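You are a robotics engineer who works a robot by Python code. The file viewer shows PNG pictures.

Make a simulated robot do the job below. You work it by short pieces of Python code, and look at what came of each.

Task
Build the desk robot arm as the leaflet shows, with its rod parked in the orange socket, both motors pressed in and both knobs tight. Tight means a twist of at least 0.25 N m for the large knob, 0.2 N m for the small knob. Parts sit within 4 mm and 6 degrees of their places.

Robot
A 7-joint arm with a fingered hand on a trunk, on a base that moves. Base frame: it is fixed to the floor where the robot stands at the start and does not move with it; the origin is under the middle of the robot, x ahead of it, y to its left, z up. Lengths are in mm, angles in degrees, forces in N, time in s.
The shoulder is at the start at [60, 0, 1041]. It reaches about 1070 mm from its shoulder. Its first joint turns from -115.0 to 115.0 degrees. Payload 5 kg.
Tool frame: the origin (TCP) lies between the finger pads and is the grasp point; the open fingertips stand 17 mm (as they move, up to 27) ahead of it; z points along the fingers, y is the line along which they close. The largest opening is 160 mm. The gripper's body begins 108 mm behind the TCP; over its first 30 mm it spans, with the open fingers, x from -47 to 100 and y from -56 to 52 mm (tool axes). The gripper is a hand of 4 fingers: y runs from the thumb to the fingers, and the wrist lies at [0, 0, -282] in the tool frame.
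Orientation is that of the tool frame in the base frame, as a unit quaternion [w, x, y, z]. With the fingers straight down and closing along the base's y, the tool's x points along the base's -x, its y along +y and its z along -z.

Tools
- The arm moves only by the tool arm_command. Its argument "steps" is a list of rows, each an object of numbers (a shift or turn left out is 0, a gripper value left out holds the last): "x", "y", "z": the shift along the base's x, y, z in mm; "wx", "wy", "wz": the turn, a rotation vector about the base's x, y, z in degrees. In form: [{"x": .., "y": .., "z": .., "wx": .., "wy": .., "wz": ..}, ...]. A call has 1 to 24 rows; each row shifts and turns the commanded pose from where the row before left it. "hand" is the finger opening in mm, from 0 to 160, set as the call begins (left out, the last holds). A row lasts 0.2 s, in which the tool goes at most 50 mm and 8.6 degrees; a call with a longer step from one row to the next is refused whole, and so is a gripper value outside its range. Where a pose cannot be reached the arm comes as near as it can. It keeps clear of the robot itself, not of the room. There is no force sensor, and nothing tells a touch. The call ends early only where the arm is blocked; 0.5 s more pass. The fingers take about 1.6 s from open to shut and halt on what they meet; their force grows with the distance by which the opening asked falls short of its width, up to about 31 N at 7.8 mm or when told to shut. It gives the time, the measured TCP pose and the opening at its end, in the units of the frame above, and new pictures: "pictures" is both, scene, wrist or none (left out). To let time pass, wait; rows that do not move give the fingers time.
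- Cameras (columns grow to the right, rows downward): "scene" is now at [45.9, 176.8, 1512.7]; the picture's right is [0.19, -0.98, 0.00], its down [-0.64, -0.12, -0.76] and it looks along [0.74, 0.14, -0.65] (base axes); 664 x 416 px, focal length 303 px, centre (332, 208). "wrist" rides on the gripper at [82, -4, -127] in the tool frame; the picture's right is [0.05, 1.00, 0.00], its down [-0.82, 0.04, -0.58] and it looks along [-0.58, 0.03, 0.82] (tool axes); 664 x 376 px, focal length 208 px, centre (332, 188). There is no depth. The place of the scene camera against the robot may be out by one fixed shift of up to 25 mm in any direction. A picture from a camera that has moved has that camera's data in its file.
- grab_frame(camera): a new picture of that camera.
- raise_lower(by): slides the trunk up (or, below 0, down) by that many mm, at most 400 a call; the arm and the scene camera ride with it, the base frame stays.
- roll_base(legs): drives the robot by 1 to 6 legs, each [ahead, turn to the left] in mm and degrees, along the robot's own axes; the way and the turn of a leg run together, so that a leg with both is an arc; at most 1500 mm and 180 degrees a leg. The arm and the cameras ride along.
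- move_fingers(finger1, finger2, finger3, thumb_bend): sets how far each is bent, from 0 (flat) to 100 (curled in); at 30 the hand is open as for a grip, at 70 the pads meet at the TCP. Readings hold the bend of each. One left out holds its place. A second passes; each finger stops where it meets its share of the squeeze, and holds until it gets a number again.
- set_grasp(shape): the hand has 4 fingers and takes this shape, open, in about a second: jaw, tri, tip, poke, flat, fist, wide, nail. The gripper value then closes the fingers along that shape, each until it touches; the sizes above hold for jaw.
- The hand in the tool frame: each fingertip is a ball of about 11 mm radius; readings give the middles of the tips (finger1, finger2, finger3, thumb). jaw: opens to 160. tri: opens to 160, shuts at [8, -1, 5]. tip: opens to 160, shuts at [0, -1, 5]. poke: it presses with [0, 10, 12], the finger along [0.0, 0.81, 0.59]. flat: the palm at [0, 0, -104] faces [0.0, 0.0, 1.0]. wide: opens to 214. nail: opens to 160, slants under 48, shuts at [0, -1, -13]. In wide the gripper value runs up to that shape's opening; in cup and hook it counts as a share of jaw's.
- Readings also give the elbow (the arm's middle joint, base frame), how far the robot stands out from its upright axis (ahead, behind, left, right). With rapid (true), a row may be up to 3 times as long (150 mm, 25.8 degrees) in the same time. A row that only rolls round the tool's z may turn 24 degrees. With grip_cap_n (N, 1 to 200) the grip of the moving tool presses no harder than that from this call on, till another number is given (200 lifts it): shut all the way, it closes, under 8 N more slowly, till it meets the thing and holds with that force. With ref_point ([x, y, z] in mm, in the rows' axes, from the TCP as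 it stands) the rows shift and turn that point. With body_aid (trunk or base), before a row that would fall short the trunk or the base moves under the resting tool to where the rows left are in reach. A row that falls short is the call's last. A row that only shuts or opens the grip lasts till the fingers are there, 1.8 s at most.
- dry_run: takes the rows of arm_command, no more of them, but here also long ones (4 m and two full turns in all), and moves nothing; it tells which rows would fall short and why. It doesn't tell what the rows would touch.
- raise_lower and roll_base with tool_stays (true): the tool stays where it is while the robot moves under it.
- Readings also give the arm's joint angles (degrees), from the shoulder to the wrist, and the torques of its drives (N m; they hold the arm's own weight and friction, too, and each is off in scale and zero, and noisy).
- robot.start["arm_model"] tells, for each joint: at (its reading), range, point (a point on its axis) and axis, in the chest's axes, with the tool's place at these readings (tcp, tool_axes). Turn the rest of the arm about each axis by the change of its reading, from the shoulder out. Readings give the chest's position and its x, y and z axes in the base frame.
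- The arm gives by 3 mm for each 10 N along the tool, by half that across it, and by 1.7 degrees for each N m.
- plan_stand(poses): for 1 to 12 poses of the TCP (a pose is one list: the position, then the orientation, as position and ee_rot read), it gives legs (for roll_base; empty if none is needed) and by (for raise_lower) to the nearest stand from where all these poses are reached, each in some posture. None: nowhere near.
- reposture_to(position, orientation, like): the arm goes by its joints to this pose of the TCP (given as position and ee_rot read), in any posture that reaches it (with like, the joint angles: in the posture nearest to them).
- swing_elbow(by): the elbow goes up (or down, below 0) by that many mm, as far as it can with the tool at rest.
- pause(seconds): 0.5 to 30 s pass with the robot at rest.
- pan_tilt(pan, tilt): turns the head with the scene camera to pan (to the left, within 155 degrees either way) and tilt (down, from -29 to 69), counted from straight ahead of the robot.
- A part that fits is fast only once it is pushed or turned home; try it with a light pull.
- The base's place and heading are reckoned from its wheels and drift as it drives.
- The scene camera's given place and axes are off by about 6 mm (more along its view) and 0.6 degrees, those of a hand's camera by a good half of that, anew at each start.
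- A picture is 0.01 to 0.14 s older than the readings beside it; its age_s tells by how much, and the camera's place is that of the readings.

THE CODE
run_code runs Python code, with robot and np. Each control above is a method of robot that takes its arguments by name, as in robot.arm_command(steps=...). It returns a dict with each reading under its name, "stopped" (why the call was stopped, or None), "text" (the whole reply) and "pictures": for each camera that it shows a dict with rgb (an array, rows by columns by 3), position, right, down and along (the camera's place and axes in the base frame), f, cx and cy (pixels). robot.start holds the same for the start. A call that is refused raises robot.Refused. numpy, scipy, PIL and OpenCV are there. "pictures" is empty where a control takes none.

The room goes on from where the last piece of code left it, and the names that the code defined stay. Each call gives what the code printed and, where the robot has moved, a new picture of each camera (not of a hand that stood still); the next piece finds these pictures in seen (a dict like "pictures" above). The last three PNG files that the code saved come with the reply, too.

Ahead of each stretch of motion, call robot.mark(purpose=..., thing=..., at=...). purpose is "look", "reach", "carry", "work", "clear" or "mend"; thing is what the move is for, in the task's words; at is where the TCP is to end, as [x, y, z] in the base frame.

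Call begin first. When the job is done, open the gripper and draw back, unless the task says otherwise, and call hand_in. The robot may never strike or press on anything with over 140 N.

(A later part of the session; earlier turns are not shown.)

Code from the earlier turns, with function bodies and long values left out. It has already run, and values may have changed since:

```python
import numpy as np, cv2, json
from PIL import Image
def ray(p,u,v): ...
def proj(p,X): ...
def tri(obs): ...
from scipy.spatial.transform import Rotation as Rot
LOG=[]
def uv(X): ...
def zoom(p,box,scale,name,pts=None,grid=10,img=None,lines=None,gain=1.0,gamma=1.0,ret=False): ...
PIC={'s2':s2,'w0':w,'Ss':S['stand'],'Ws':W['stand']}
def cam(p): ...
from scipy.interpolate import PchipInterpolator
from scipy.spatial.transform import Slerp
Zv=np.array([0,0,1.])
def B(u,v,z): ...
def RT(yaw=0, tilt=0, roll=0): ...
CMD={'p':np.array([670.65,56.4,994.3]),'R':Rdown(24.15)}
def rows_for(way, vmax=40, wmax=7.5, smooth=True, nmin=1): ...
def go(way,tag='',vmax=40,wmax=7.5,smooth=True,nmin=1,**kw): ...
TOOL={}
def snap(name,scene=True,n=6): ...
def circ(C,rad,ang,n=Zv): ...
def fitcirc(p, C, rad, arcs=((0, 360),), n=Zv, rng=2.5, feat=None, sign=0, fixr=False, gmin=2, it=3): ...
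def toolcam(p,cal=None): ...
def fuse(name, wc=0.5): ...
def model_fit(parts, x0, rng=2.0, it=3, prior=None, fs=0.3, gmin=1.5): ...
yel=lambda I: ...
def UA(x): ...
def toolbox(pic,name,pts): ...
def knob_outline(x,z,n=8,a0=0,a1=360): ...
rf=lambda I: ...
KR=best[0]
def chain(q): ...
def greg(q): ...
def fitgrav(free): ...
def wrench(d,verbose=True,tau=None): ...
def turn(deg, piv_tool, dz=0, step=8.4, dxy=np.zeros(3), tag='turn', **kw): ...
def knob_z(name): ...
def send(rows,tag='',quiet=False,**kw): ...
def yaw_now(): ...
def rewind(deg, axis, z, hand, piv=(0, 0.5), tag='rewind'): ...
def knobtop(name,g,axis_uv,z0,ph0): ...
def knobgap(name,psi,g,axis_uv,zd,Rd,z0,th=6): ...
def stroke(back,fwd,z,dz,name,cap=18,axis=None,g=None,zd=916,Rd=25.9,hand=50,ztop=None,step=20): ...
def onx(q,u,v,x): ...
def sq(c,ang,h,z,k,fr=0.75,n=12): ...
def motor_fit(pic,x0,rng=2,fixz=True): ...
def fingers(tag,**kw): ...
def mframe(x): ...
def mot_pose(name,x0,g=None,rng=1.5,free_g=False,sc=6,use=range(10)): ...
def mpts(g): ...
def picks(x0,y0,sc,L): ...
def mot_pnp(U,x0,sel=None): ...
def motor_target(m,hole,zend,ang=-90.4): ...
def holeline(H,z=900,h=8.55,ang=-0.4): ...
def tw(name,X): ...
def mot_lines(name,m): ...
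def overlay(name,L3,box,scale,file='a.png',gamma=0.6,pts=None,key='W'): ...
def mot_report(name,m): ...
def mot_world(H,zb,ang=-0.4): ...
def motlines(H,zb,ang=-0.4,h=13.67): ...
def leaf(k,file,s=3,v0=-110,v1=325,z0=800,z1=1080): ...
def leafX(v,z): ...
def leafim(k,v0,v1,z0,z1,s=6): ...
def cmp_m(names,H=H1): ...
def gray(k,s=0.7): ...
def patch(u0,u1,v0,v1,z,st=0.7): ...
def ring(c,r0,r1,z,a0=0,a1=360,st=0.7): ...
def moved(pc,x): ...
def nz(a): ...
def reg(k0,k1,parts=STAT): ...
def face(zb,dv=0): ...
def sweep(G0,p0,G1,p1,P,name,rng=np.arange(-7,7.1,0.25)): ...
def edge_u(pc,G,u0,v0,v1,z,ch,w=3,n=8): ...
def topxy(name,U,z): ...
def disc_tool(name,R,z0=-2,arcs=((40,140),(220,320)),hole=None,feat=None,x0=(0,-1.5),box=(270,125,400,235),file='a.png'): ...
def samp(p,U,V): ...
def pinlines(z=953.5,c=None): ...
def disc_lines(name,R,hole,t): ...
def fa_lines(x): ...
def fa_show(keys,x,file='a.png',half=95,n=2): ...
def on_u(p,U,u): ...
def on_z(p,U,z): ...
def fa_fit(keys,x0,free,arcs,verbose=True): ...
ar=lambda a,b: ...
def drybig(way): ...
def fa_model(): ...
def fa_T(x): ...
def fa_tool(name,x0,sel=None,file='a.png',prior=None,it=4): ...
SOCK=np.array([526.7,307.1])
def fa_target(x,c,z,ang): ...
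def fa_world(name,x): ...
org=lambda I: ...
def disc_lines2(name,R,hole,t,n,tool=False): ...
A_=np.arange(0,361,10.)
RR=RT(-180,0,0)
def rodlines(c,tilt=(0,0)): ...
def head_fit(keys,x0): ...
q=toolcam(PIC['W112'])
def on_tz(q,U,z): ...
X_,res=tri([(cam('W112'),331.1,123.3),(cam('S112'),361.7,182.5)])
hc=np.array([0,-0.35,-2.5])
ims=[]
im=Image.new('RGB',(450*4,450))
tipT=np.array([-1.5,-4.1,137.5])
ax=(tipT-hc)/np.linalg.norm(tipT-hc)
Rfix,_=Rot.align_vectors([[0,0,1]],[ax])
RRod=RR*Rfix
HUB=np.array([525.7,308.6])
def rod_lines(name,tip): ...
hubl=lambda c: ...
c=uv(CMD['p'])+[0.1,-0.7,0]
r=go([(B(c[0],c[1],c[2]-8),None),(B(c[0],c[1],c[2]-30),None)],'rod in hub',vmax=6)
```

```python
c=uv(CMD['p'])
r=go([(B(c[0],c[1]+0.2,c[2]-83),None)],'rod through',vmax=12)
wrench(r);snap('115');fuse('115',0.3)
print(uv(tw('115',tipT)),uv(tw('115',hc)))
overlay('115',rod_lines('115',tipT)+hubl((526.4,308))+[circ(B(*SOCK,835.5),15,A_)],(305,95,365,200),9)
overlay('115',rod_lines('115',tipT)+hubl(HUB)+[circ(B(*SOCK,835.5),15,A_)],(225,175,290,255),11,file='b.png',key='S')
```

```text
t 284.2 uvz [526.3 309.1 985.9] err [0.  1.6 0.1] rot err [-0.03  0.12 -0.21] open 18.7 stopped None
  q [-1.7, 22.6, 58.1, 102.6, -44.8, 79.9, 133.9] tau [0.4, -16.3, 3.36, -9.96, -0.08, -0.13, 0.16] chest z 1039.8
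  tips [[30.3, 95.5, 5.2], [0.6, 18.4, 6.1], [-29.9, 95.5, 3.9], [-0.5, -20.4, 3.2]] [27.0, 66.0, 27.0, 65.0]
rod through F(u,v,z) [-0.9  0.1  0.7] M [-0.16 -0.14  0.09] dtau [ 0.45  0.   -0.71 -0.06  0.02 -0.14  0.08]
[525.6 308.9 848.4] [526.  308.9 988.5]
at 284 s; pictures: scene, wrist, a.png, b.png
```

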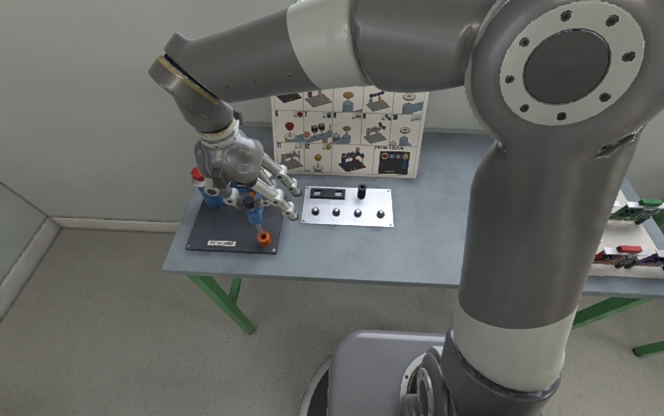

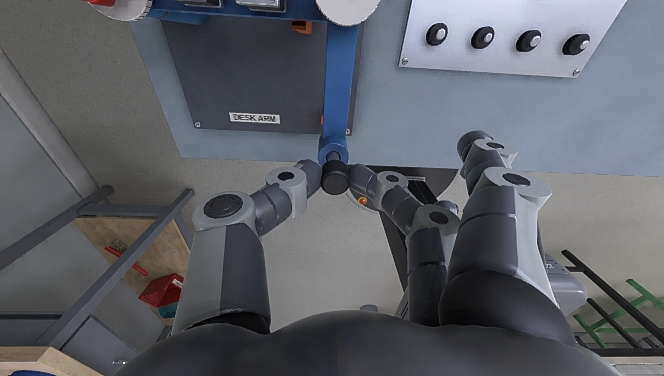

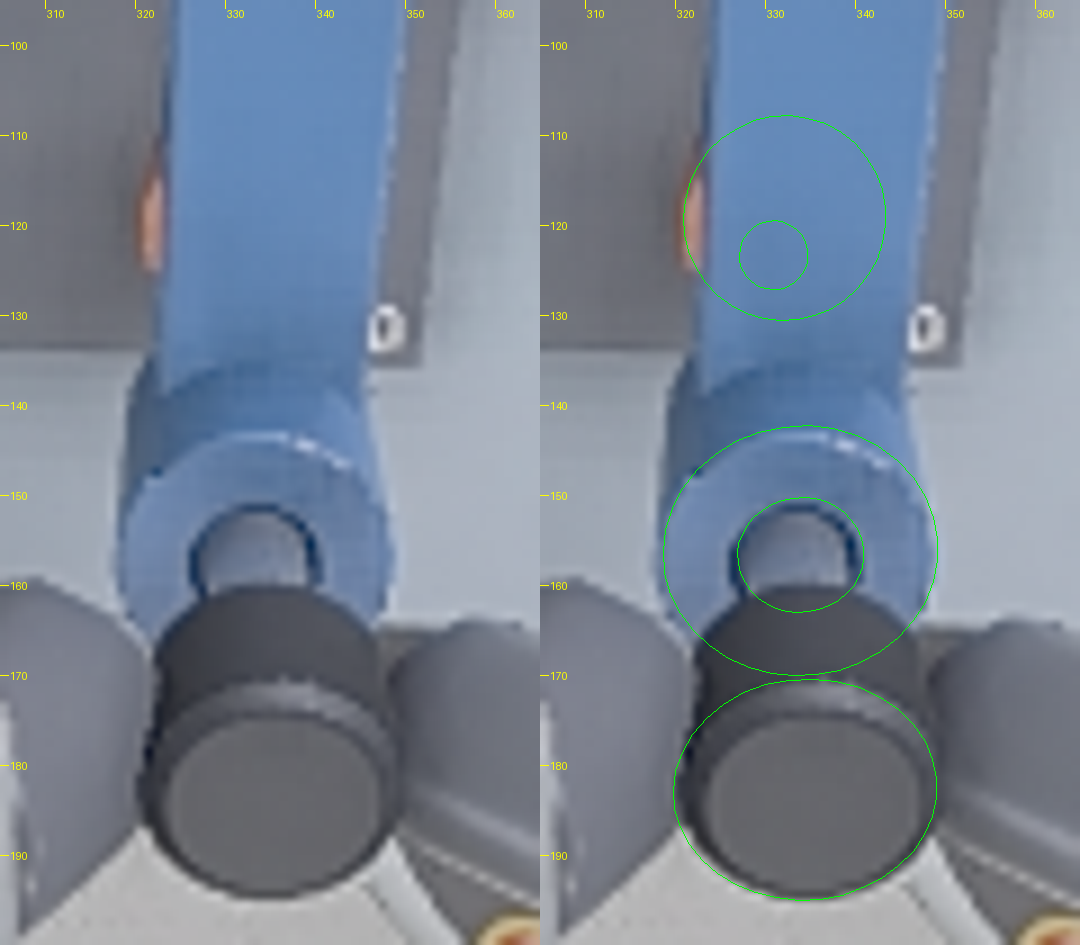

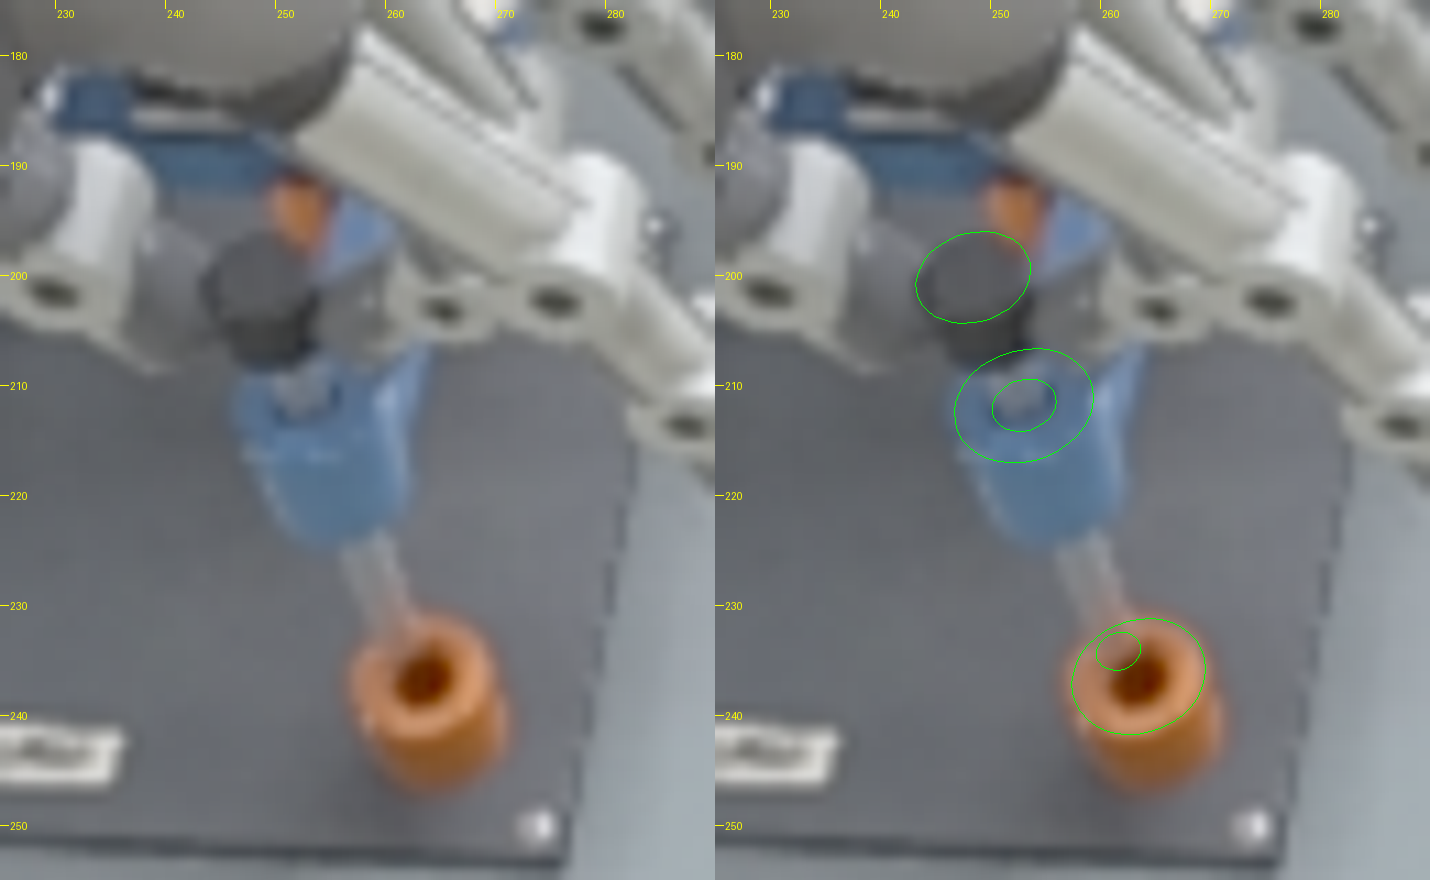

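```python
c=uv(CMD['p'])
r=go([(B(c[0],c[1]-0.4,c[2]-23),None)],'rod home',vmax=5)
wrench(r);snap('116');fuse('116',0.2)
print(uv(tw('116',tipT)),uv(tw('116',hc)))
overlay('116',rod_lines('116',tipT)+hubl((526.4,308))+[circ(B(*SOCK,835.5),15,A_)],(305,105,365,210),9)
overlay('116',rod_lines('116',tipT)+hubl(HUB)+[circ(B(*SOCK,835.5),15,A_)],(225,175,290,255),11,file='b.png',key='S')
```

```text
t 285.7 uvz [525.4 306.3 961. ] err [-0.9 -0.8 -1.8] rot err [-0.03  0.12 -0.21] open 18.7 stopped None
  q [-2.5, 23.9, 57.0, 104.6, -44.9, 76.5, 136.2] tau [-0.28, -16.85, 4.32, -9.58, -0.09, -0.12, 0.08] chest z 1039.8
  tips [[30.3, 95.5, 5.2], [0.6, 18.4, 6.1], [-29.9, 95.5, 3.9], [-0.5, -20.4, 3.2]] [27.0, 66.0, 27.0, 65.0]
rod home F(u,v,z) [ 0.  -0.5  0.4] M [-0.02  0.07 -0.  ] dtau [-0.23 -0.12  0.07  0.05  0.01 -0.14  0.  ]
[525.6 307.6 823.9] [526.  307.5 964. ]
at 286 s; pictures: scene, wrist, a.png, b.png
```

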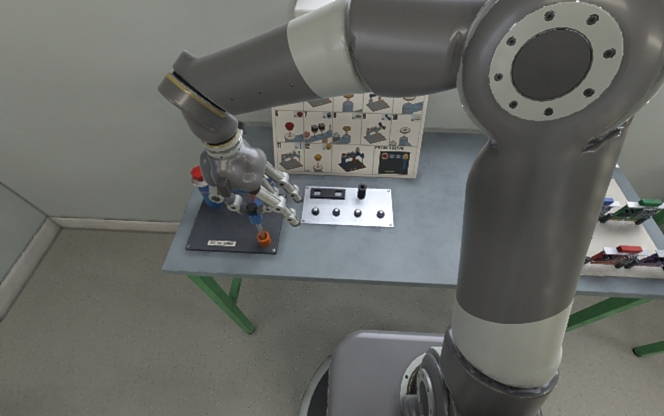

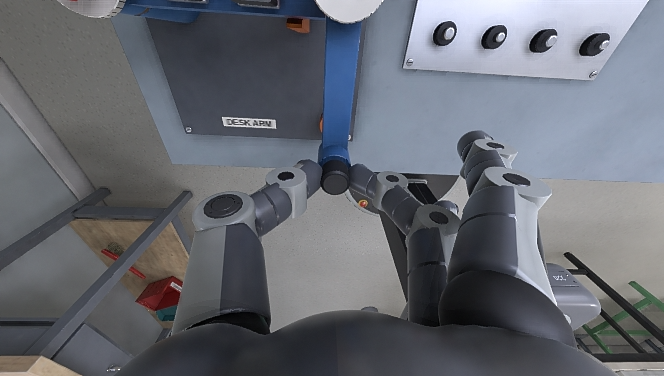

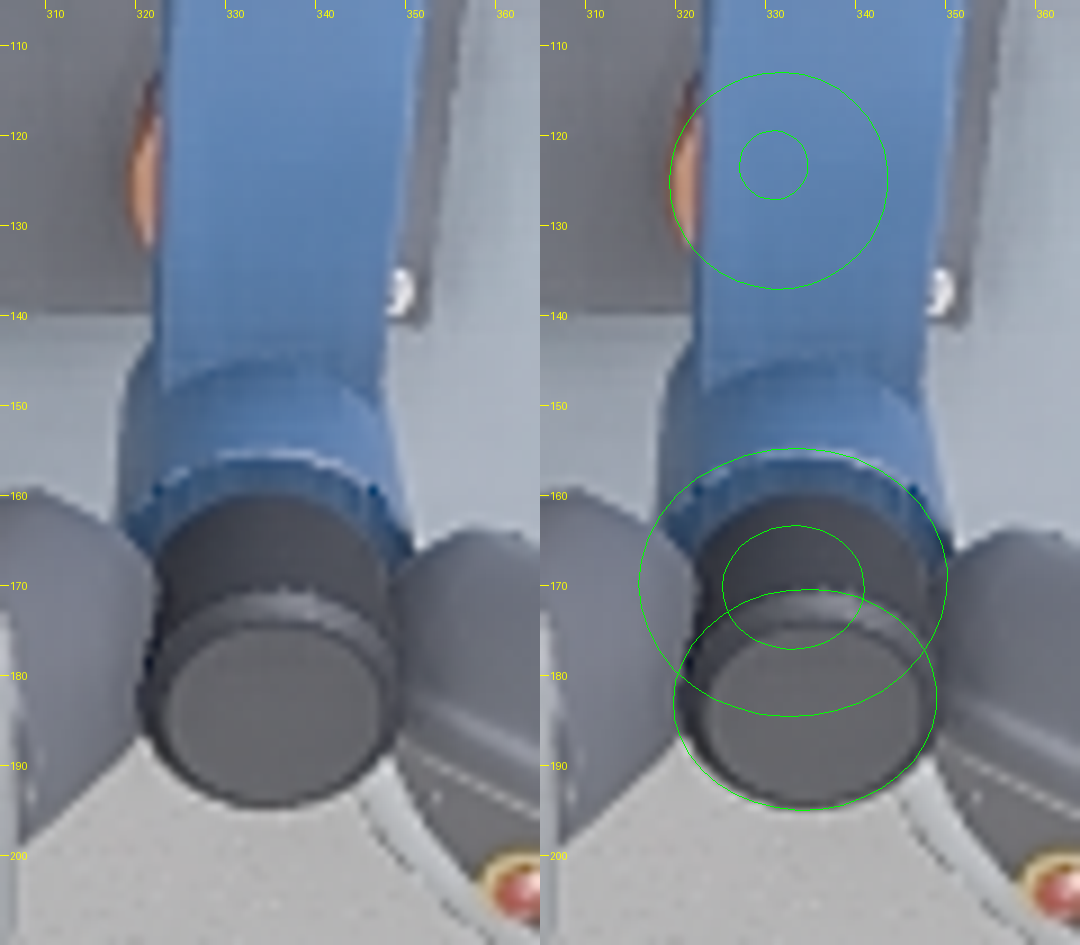

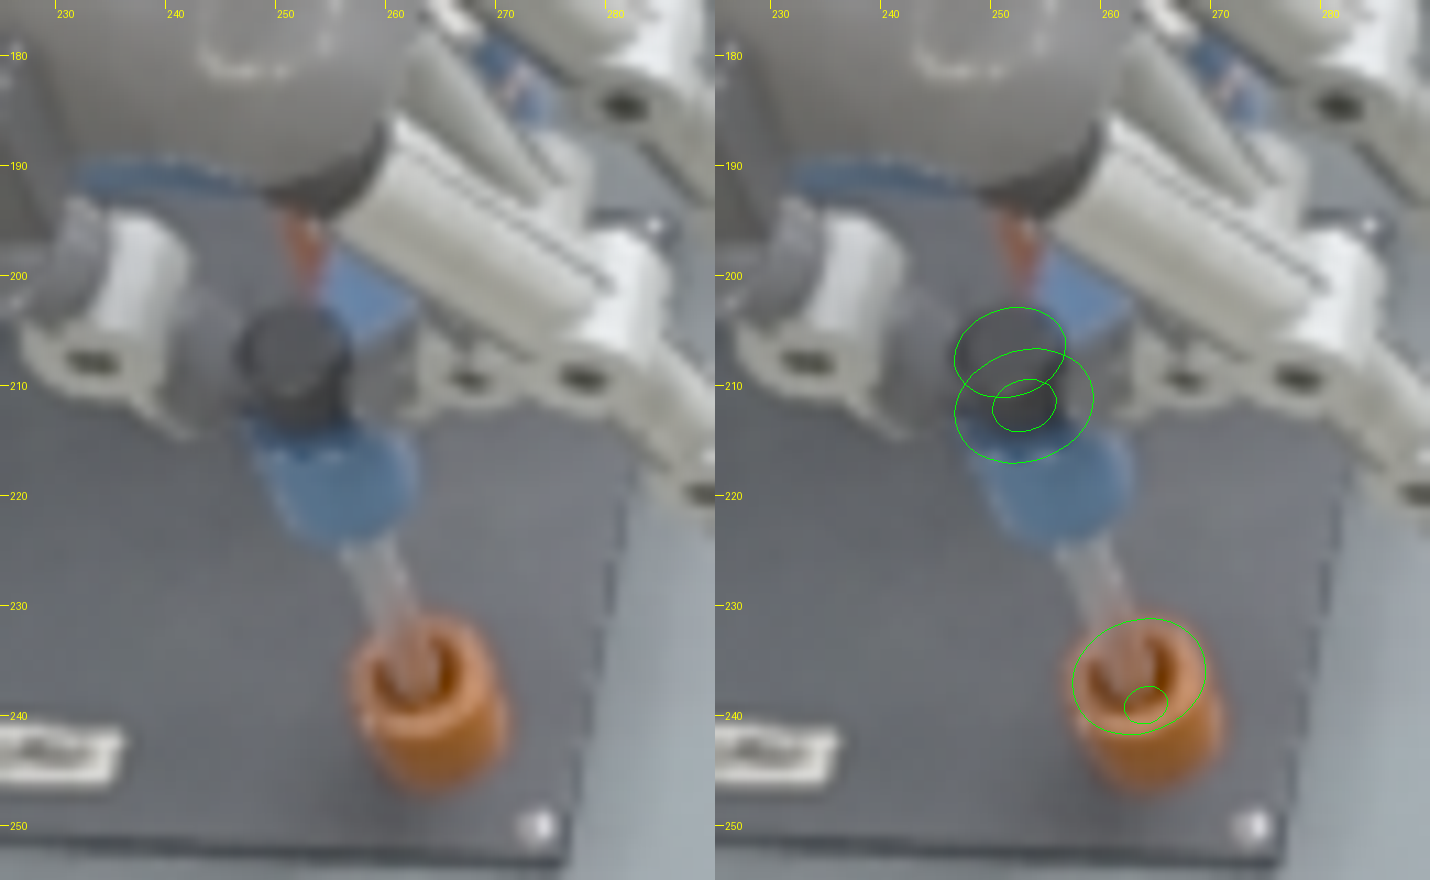

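```python
r=go([(CMD['p']-Zv*2,None)],'rod seat',vmax=3);wrench(r)
robot.mark(purpose='clear',thing='rod',at=list(B(540,280,1015)))
r=send([dict(x=0)]*3,'release rod',hand=50,grip_cap_n=200);wrench(r)
snap('117');fuse('117',0.3)
pc=cam('W117');C_,rad,rms,E=fitcirc(pc,B(526,307.5,963),10.7,arcs=((95,265),),fixr=True);print('head rim if z=963',uv(C_),rms)
overlay('117',[circ(C_,10.7,A_)]+hubl((526.4,308)),(305,105,365,210),9)
print(KR)
for i,d in enumerate(LOG[54:80]):
    print(54+i,d['tag'],np.round(uv(np.array(d['position'])),1),d['opening'],d['joint angles'][6],d['joint torques'][6])
```

```text
t 286.2 uvz [525.8 305.7 959.7] err [-0.5 -1.4 -1.1] rot err [-0.03  0.12 -0.21] open 18.7 stopped None
  q [-2.5, 23.9, 57.0, 104.9, -44.8, 76.1, 136.4] tau [0.4, -16.74, 3.76, -9.3, -0.13, -0.12, 0.04] chest z 1039.9
  tips [[30.3, 95.5, 5.2], [0.6, 18.4, 6.1], [-29.9, 95.5, 3.9], [-0.5, -20.4, 3.2]] [27.0, 67.0, 27.0, 65.0]
rod seat F(u,v,z) [-0.5  0.5  0.9] M [-0.17 -0.06 -0.03] dtau [ 0.45 -0.04 -0.49  0.31 -0.03 -0.14 -0.04]
t 287.9 uvz [526.1 305.9 959.2] err [-0.2 -1.2 -1.6] rot err [-0.03  0.12 -0.21] open 49.7 stopped None
  q [-2.5, 24.0, 56.9, 104.9, -44.9, 76.1, 136.4] tau [0.31, -16.72, 4.38, -9.38, -0.09, -0.01, 0.05] chest z 1039.8
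  tips [[29.8, 124.4, -13.5], [0.0, 35.4, 5.6], [-30.0, 124.3, -13.7], [0.2, -37.0, 4.1]] [2.0, 58.0, 2.0, 58.0]
release rod F(u,v,z) [0.1 0.3 0.2] M [-0.08  0.02 -0.03] dtau [ 0.36  0.03  0.12  0.22  0.01 -0.03 -0.03]
head rim if z=963 [525.5 306.5 963. ] 0.15020674151869634
[499.53274811 103.47165224 821.85010467  18.49150343   0.91254307
  45.05118928]
54 clear w1 [617.5 455.5 976. ] 51.3 -84.0 0.02
55 tip [617.6 455.4 975.5] 158.2 -84.0 0.06
56 over red [497.3 102.6 865.8] 52.7 -136.1 0.17
57 at red [497.  105.4 821. ] 52.6 -122.2 0.06
58 grip red [497.2 105.2 821.3] 34.4 -122.2 0.05
59 lift red [498.2 105.4 856.5] 34.5 -131.9 0.18
60 red over post [642.7 467.7 954.4] 33.4 -162.4 0.12
61 red on thread [643.  469.  944.3] 33.5 -161.4 0.07
62 red turn1 [646.2 466.  943.7] 33.2 -73.6 0.12
63 red turn2 [640.4 468.8 942.4] 33.1 146.2 0.11
64 rewind open [641.3 469.5 940.2] 55.4 146.2 0.09
65 rewind [641.5 466.5 942.4] 55.7 -163.1 0.07
66 grip red [642.8 466.2 941.3] 34.8 -162.7 0.1
67 red turn3 [641.8 467.9 940.5] 33.7 170.0 0.07
68 rewind open [643.1 466.2 939.7] 50.0 169.7 0.13
69 rewind [642.5 465.2 939.7] 49.6 -162.5 0.11
70 grip knob [642.2 466.8 940.9] 32.6 -162.3 -0.02
71 knob turn [643.6 466.5 940.4] 32.1 165.6 0.12
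72 rewind open [643.6 466.7 940.2] 48.5 165.4 0.08
73 rewind [642.6 466.8 940.6] 48.7 -162.4 0.1
74 grip knob [641.9 465.4 939.6] 34.1 -162.1 0.07
75 knob turn [643.3 466.6 938.5] 32.7 166.3 0.03
76 rewind open [643.2 466.9 938.3] 49.3 166.0 0.07
77 rewind [643.3 466.7 939. ] 49.4 -162.7 0.07
78 grip knob [642.9 466.6 938.6] 31.1 -162.2 0.0
79 knob turn [641.2 466.  936.8] 30.9 3.8 0.44
at 288 s; pictures: scene, wrist, a.png
```

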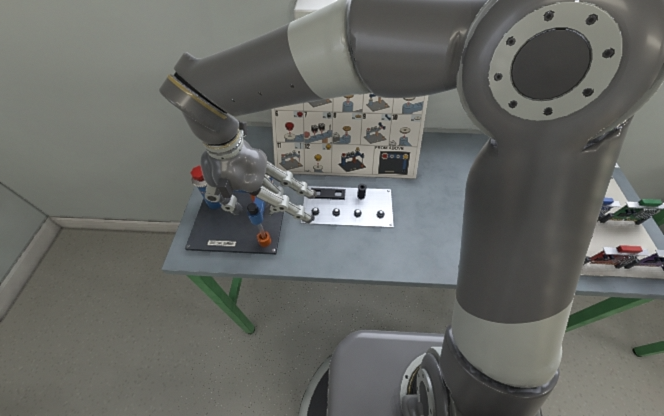

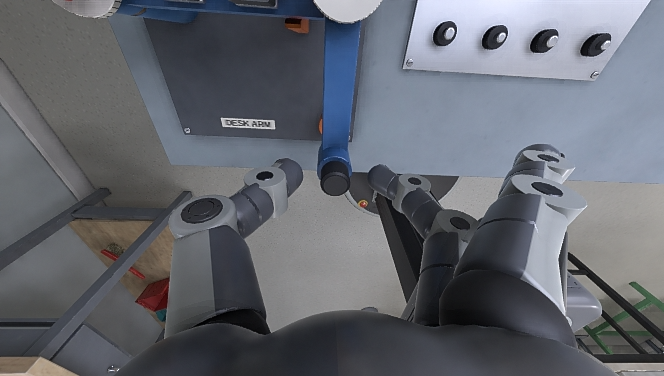

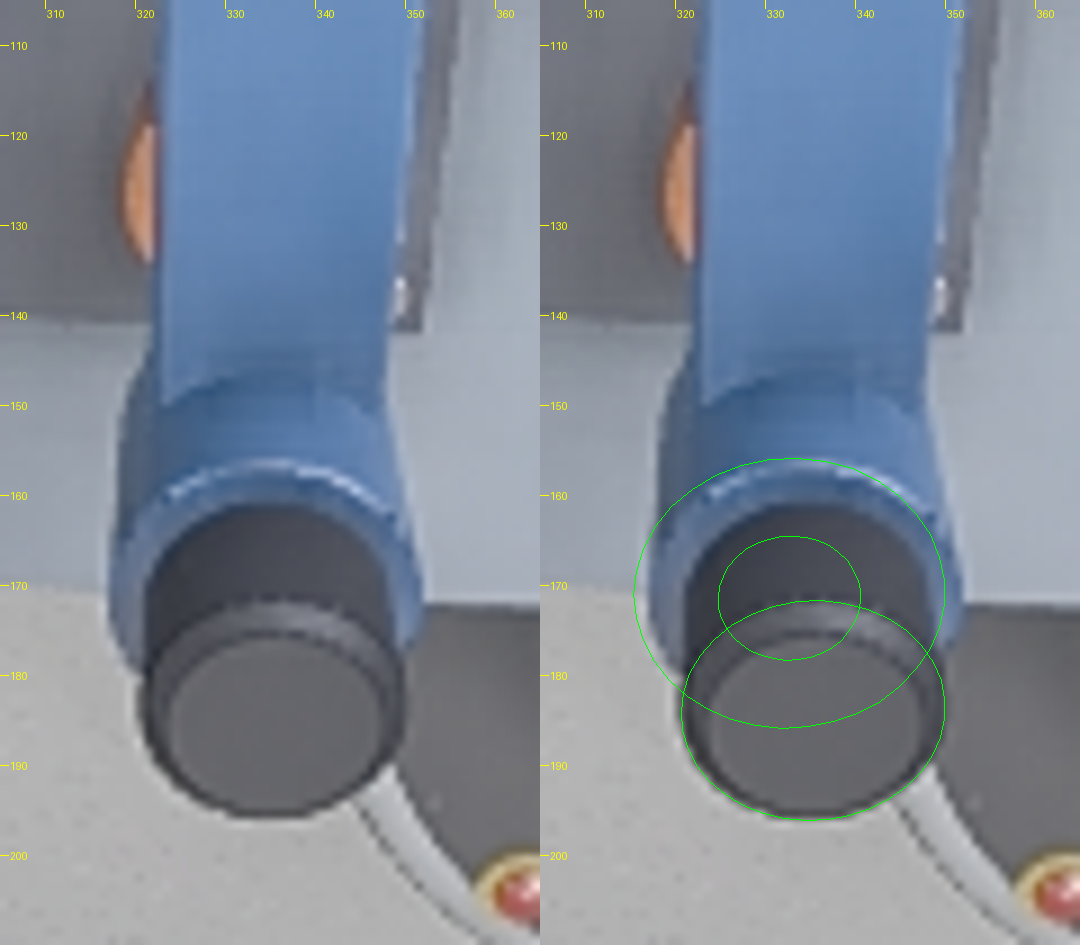

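```python
keys=['W91','W92','W95','W2','W1']
def yk_parts(keys):
    parts=[]
    for k in keys:
        pc=cam(k);cp=uv(np.array(pc['position']));a=np.degrees(np.arctan2(-466-cp[1],828-cp[0]))
        parts.append((pc,lambda x,a=a:knob_outline(x,x[2],a0=a-80,a1=a+80),dict(feat=yel)))
    return parts
best=None
for ph in (0,11,22,33):
    x,rms,E=model_fit(yk_parts(keys[:3]),[828,-466,821,14.2,0.7,ph],rng=3)
    print(np.round(x,2),round(rms,2))
    if best is None or rms<best[1]: best=(x,rms)
KY=best[0]
ims=[]
for k in keys[:4]:
    pc=cam(k);c_=proj(pc,B(KY[0],KY[1],812)[None])[0];box=(int(c_[0])-45,int(c_[1])-35,int(c_[0])+45,int(c_[1])+35)
    ims.append(zoom(pc,box,8,'',gamma=0.8,ret=True,lines=[proj(pc,knob_outline(KY,KY[2],a1=362)),proj(pc,knob_outline(KY,KY[2]-12,a1=362)),proj(pc,circ(B(KY[0],KY[1],800.5),9,A_))]))
w,h=ims[0].size;im=Image.new('RGB',(w*2,h*2))
for i,a in enumerate(ims): im.paste(a,((i%2)*w,(i//2)*h))
im.save('a.png')
```

```text
[ 8.2692e+02 -4.6456e+02  8.2303e+02  1.4660e+01 -5.9000e-01  1.2650e+01] 0.19
[ 8.2692e+02 -4.6455e+02  8.2307e+02  1.4640e+01 -6.0000e-01  1.2670e+01] 0.19
[ 8.2691e+02 -4.6453e+02  8.2307e+02  1.4660e+01  6.0000e-01  3.5190e+01] 0.19
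[ 8.2691e+02 -4.6454e+02  8.2306e+02  1.4660e+01  5.9000e-01  3.5190e+01] 0.19
at 288 s; pictures: a.png
```

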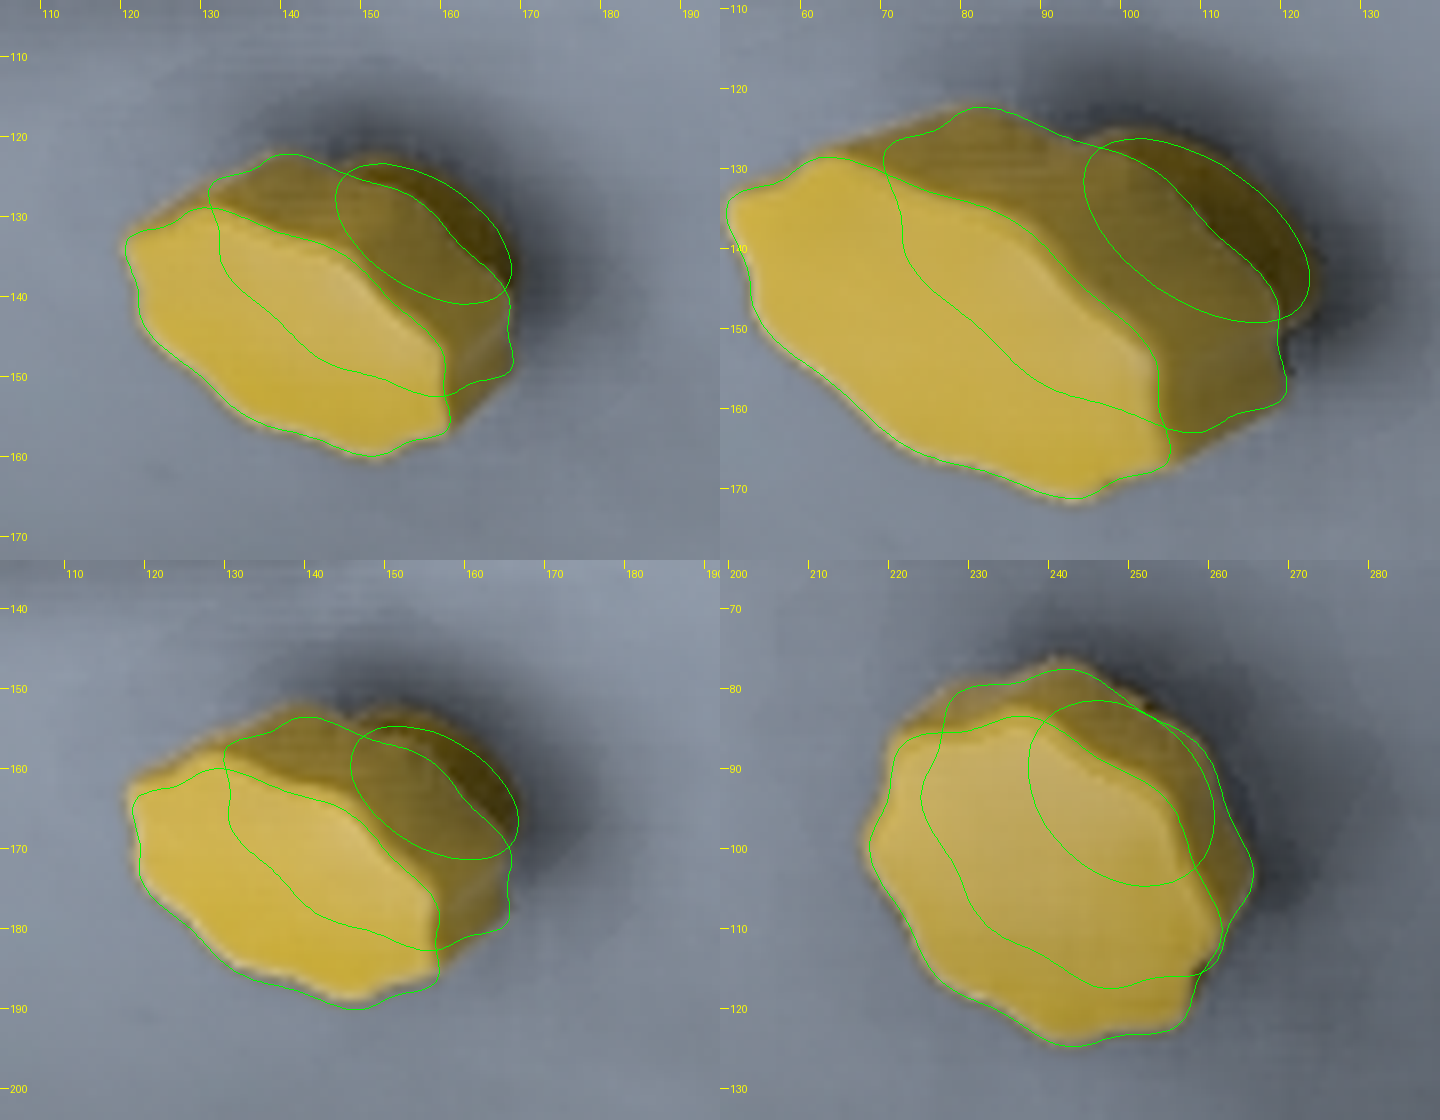

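```python
RY=RT(12.7,0,0);PY=B(826.9,-464.5,822.5)
def boxlines(P,R,lo,hi):
    c=np.array([[x,y,z] for x in (lo[0],hi[0]) for y in (lo[1],hi[1]) for z in (lo[2],hi[2])]);W=P+R.apply(c)
    return [W[[a,b]] for a,b in [(0,1),(2,3),(4,5),(6,7),(0,2),(1,3),(4,6),(5,7),(0,4),(1,5),(2,6),(3,7)]]
L3=boxlines(PY,RY,(60,-25,-140),(100,20,-108))+boxlines(PY,RY,(-15,-90,-80),(15,-10,17))
ims=[]
for k,box,sc in [('S85',(500,120,664,260),5),('Ws',(0,150,330,376),2.5),('W4',(0,50,330,276),2.5),('W26',(0,120,170,290),4)]:
    pc=cam(k);ims.append(zoom(pc,box,sc,'',gamma=0.7,ret=True,grid=20,lines=[proj(pc,l) for l in L3 if ((l-pc['position'])@pc['along']).min()>10],pts=proj(pc,B(743,-497,905)[None])))
im=Image.new('RGB',(1650,1400))
for i,a in enumerate(ims): im.paste(a,((i%2)*825,(i//2)*700))
im.save('a.png')
```

```text
at 288 s; pictures: a.png
```

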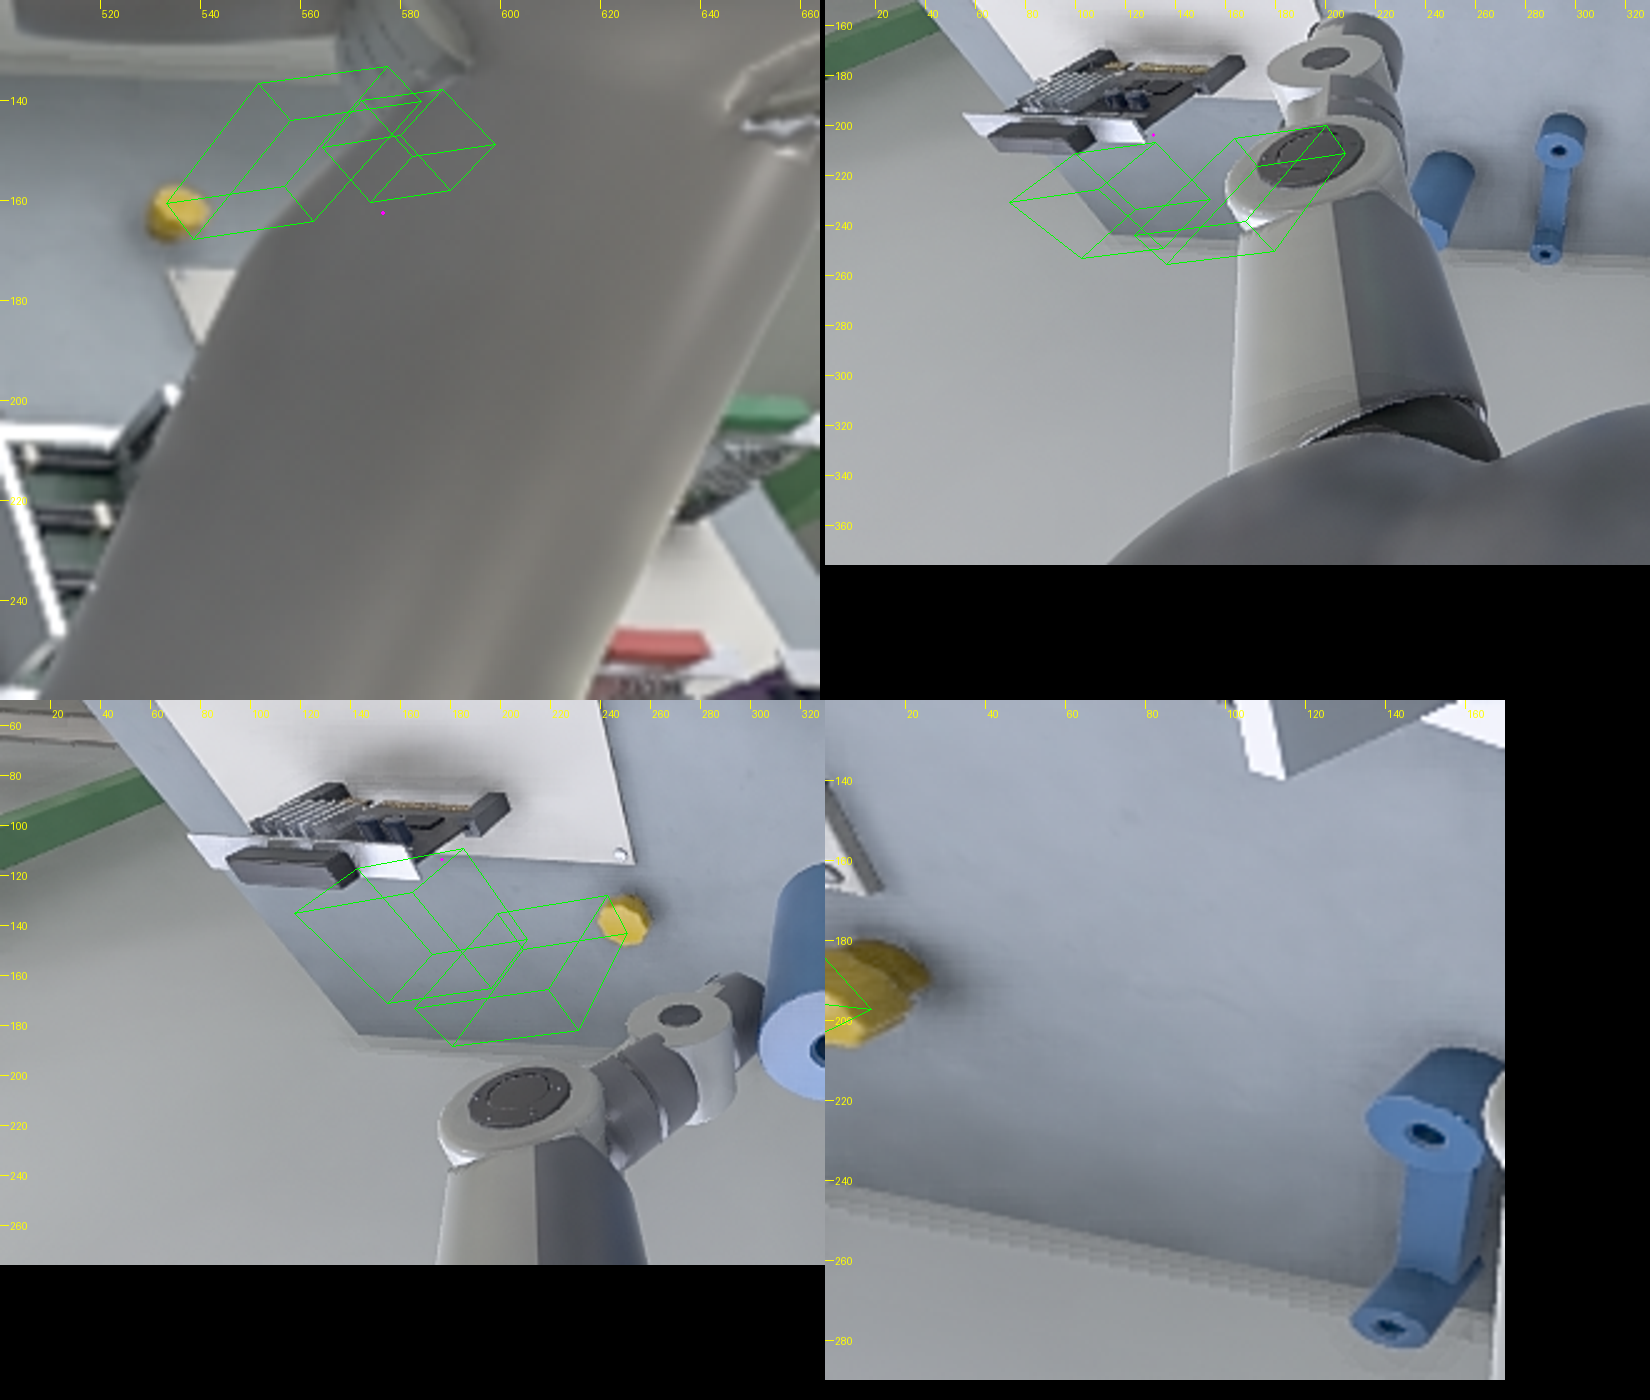

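```python
for a,b in [((128,207),(167.5,122)),((103,211),(136,125.5)),((125,197),(163,108.5))]:
    X_,res=tri([(cam('Ws'),*a),(cam('W4'),*b)]);print(uv(X_),res,proj(cam('S75' if 'S75' in PIC else 'S76'),X_[None]))
zoom(cam('S66'),(520,140,640,200),10,'a.png',gamma=0.7,pts=np.concatenate([proj(cam('S66'),tri([(cam('Ws'),*a),(cam('W4'),*b)])[0][None]) for a,b in [((128,207),(167.5,122)),((103,211),(136,125.5)),((125,197),(163,108.5))]]))
print([uv(x) for x in PY+RY.apply([[100,-25,-108],[60,-25,-108],[100,20,-108],[50,-56,-108],[15,-90,-60]])])
c=uv(CMD['p'])
wayY=[(B(c[0],c[1],990),RR),(B(560,210,1025),RT(-160,0,0)),(B(670,-110,1020),RT(-75,0,0)),(B(790,-385,960),RT(0,0,0)),(B(823,-458,900),RY),(B(827,-464.5,860),RY)]
drybig(wayY+[(PY,RY),(B(827,-460,880),RY),(B(750,-300,1000),RT(20,0,0)),(B(650,200,1030),RT(45,0,0)),(B(641,306,985),RT(48,0,0))])
print(len(rows_for(wayY,44,8.3)[0]))
```

```text
[ 762.5 -524.6  889.4] [array([-0.6, -0.3]), array([0.7, 0.4])] [[580.18769138 161.62794648]]
[ 764.6 -555.8  897.3] [array([-1.3, -0.4]), array([1.6, 0.7])] [[593.76076812 159.32820778]]
[ 749.  -526.5  883.2] [array([-0.3, -0.1]), array([0.4, 0.3])] [[581.52936258 166.93615096]]
[array([ 734.8, -510.9,  930.5]), array([ 773.9, -502.1,  930.5]), array([ 724.9, -467. ,  930.5]), array([ 790.4, -530.1,  930.5]), array([ 832.1, -555.6,  882.5])]
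every row is in reach
fingertips at the last pose, as now bent (base frame): [[329.0, 552.0, 998.0], [423.0, 554.0, 978.0], [347.0, 609.0, 998.0], [492.0, 532.0, 980.0]]
29
at 288 s; pictures: scene, wrist, a.png
```

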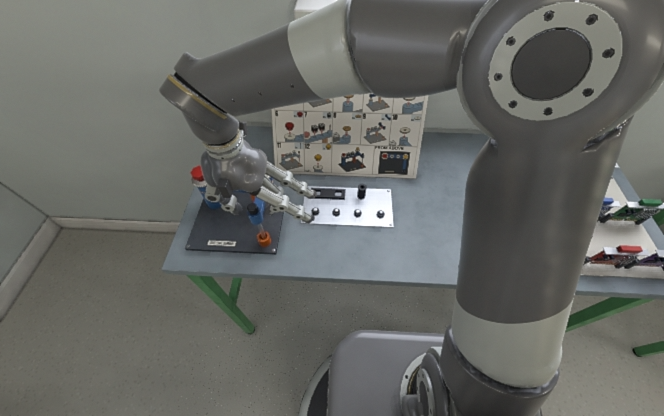

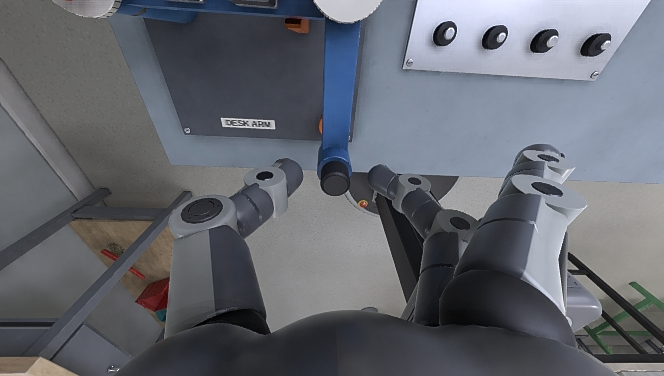

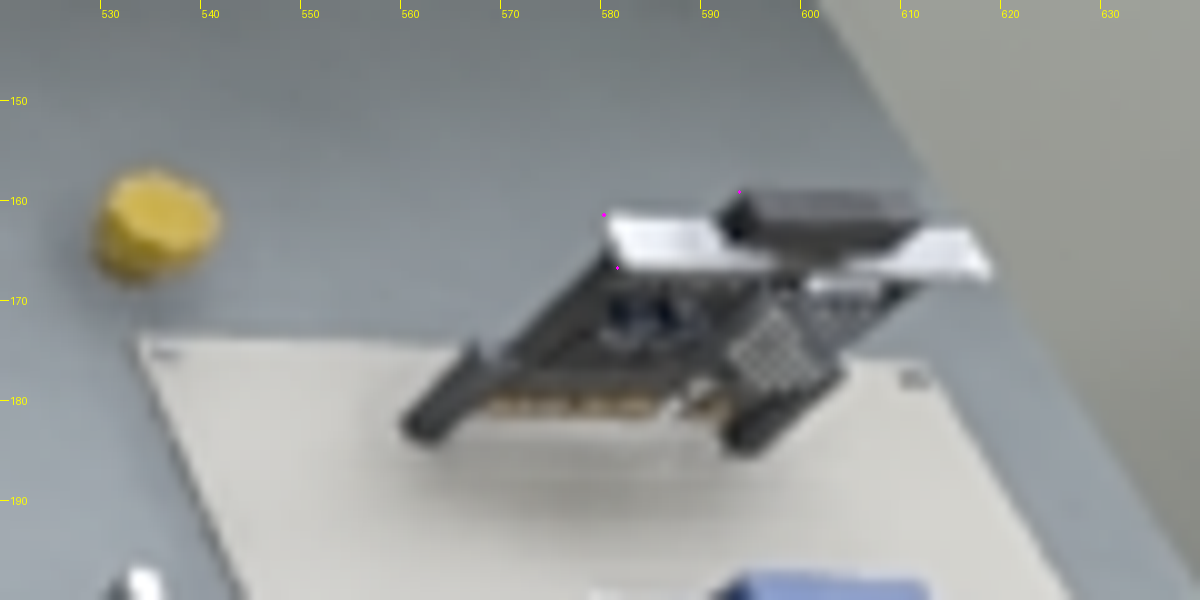

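```python
def rows_fast(way,n):
    ps=[CMD['p']]+[np.array(p,float) for p,_ in way];Rs=[CMD['R']]
    for _,R in way: Rs.append(Rs[-1] if R is None else R)
    c=np.r_[0,np.cumsum([max(np.linalg.norm(ps[i+1]-ps[i])/42,np.degrees((Rs[i+1]*Rs[i].inv()).magnitude())/10,1e-3) for i in range(len(ps)-1)])]
    sl=Slerp(c,Rot.concatenate(Rs));ip=PchipInterpolator(c,np.array(ps))
    wt=np.ones(n);wt[0]=wt[-1]=0.4;wt[1]=wt[-2]=0.8
    t=np.clip(np.r_[0,np.cumsum(wt)]/wt.sum()*c[-1],0,c[-1]);P=ip(t);R=sl(t);dP=np.diff(P,axis=0);dR=[np.degrees((R[i+1]*R[i].inv()).as_rotvec()) for i in range(n)]
    print('max step',np.linalg.norm(dP,axis=1).max().round(1),np.linalg.norm(dR,axis=1).max().round(1))
    return [dict(x=float(a[0]),y=float(a[1]),z=float(a[2]),wx=float(b[0]),wy=float(b[1]),wz=float(b[2])) for a,b in zip(dP,dR)]
r=go([(B(c[0],c[1],990),RR),(B(535,285,1012),RT(-174,0,0))],'clear rod',vmax=22,quiet=True)
snap('118');fuse('118',0.3)
robot.mark(purpose='reach',thing='yellow knob',at=list(PY))
rows=rows_fast([(B(565,190,1028),RT(-152,0,0))]+wayY[2:],24)
r=send(rows,'over yellow',rapid=True,hand=50)
wrench(r);snap('119');fuse('119',0.4)
pc=cam('W119')
x,rms,E=model_fit([(pc,lambda x:knob_outline([x[0],x[1],0,KY[3],KY[4],x[2]],KY[2],a0=12.7-110,a1=12.7+110),dict(feat=yel))],[KY[0],KY[1],KY[5]],rng=3);print(np.round(x,2),rms,'tcp-cmd',uv(TOOL['119']['fp'])-uv(TOOL['119']['cp']))
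ky=KY.copy();ky[[0,1,5]]=x
overlay('119',[knob_outline(ky,ky[2],a1=362),knob_outline(ky,ky[2]-12,a1=362)],(295,115,375,195),10)
```

```text
max step 43.2 9.4
t 294.4 uvz [ 825.7 -464.9  856.5] err [-1.3 -0.4 -3.5] rot err [ 0.11  0.04 -0.57] open 49.6 stopped None
  q [48.2, 69.7, 52.3, 39.9, -79.6, 101.6, -151.7] tau [0.23, -34.59, 6.5, -7.46, 0.21, 0.03, 0.02] chest z 1039.6
  tips [[29.8, 125.5, -15.0], [0.0, 35.4, 5.6], [-28.9, 124.8, -15.1], [0.2, -37.0, 4.1]] [1.0, 58.0, 2.0, 58.0]
over yellow F(u,v,z) [0.2 0.3 0.1] M [-0.16  0.07 -0.05] dtau [ 0.28  0.09 -0.14 -0.14  0.08  0.01 -0.06]
[ 827.4  -464.85   35.  ] 0.17748191223228857 tcp-cmd [-0.6 -0.5 -1.6]
at 294 s; pictures: scene, wrist, a.png
```

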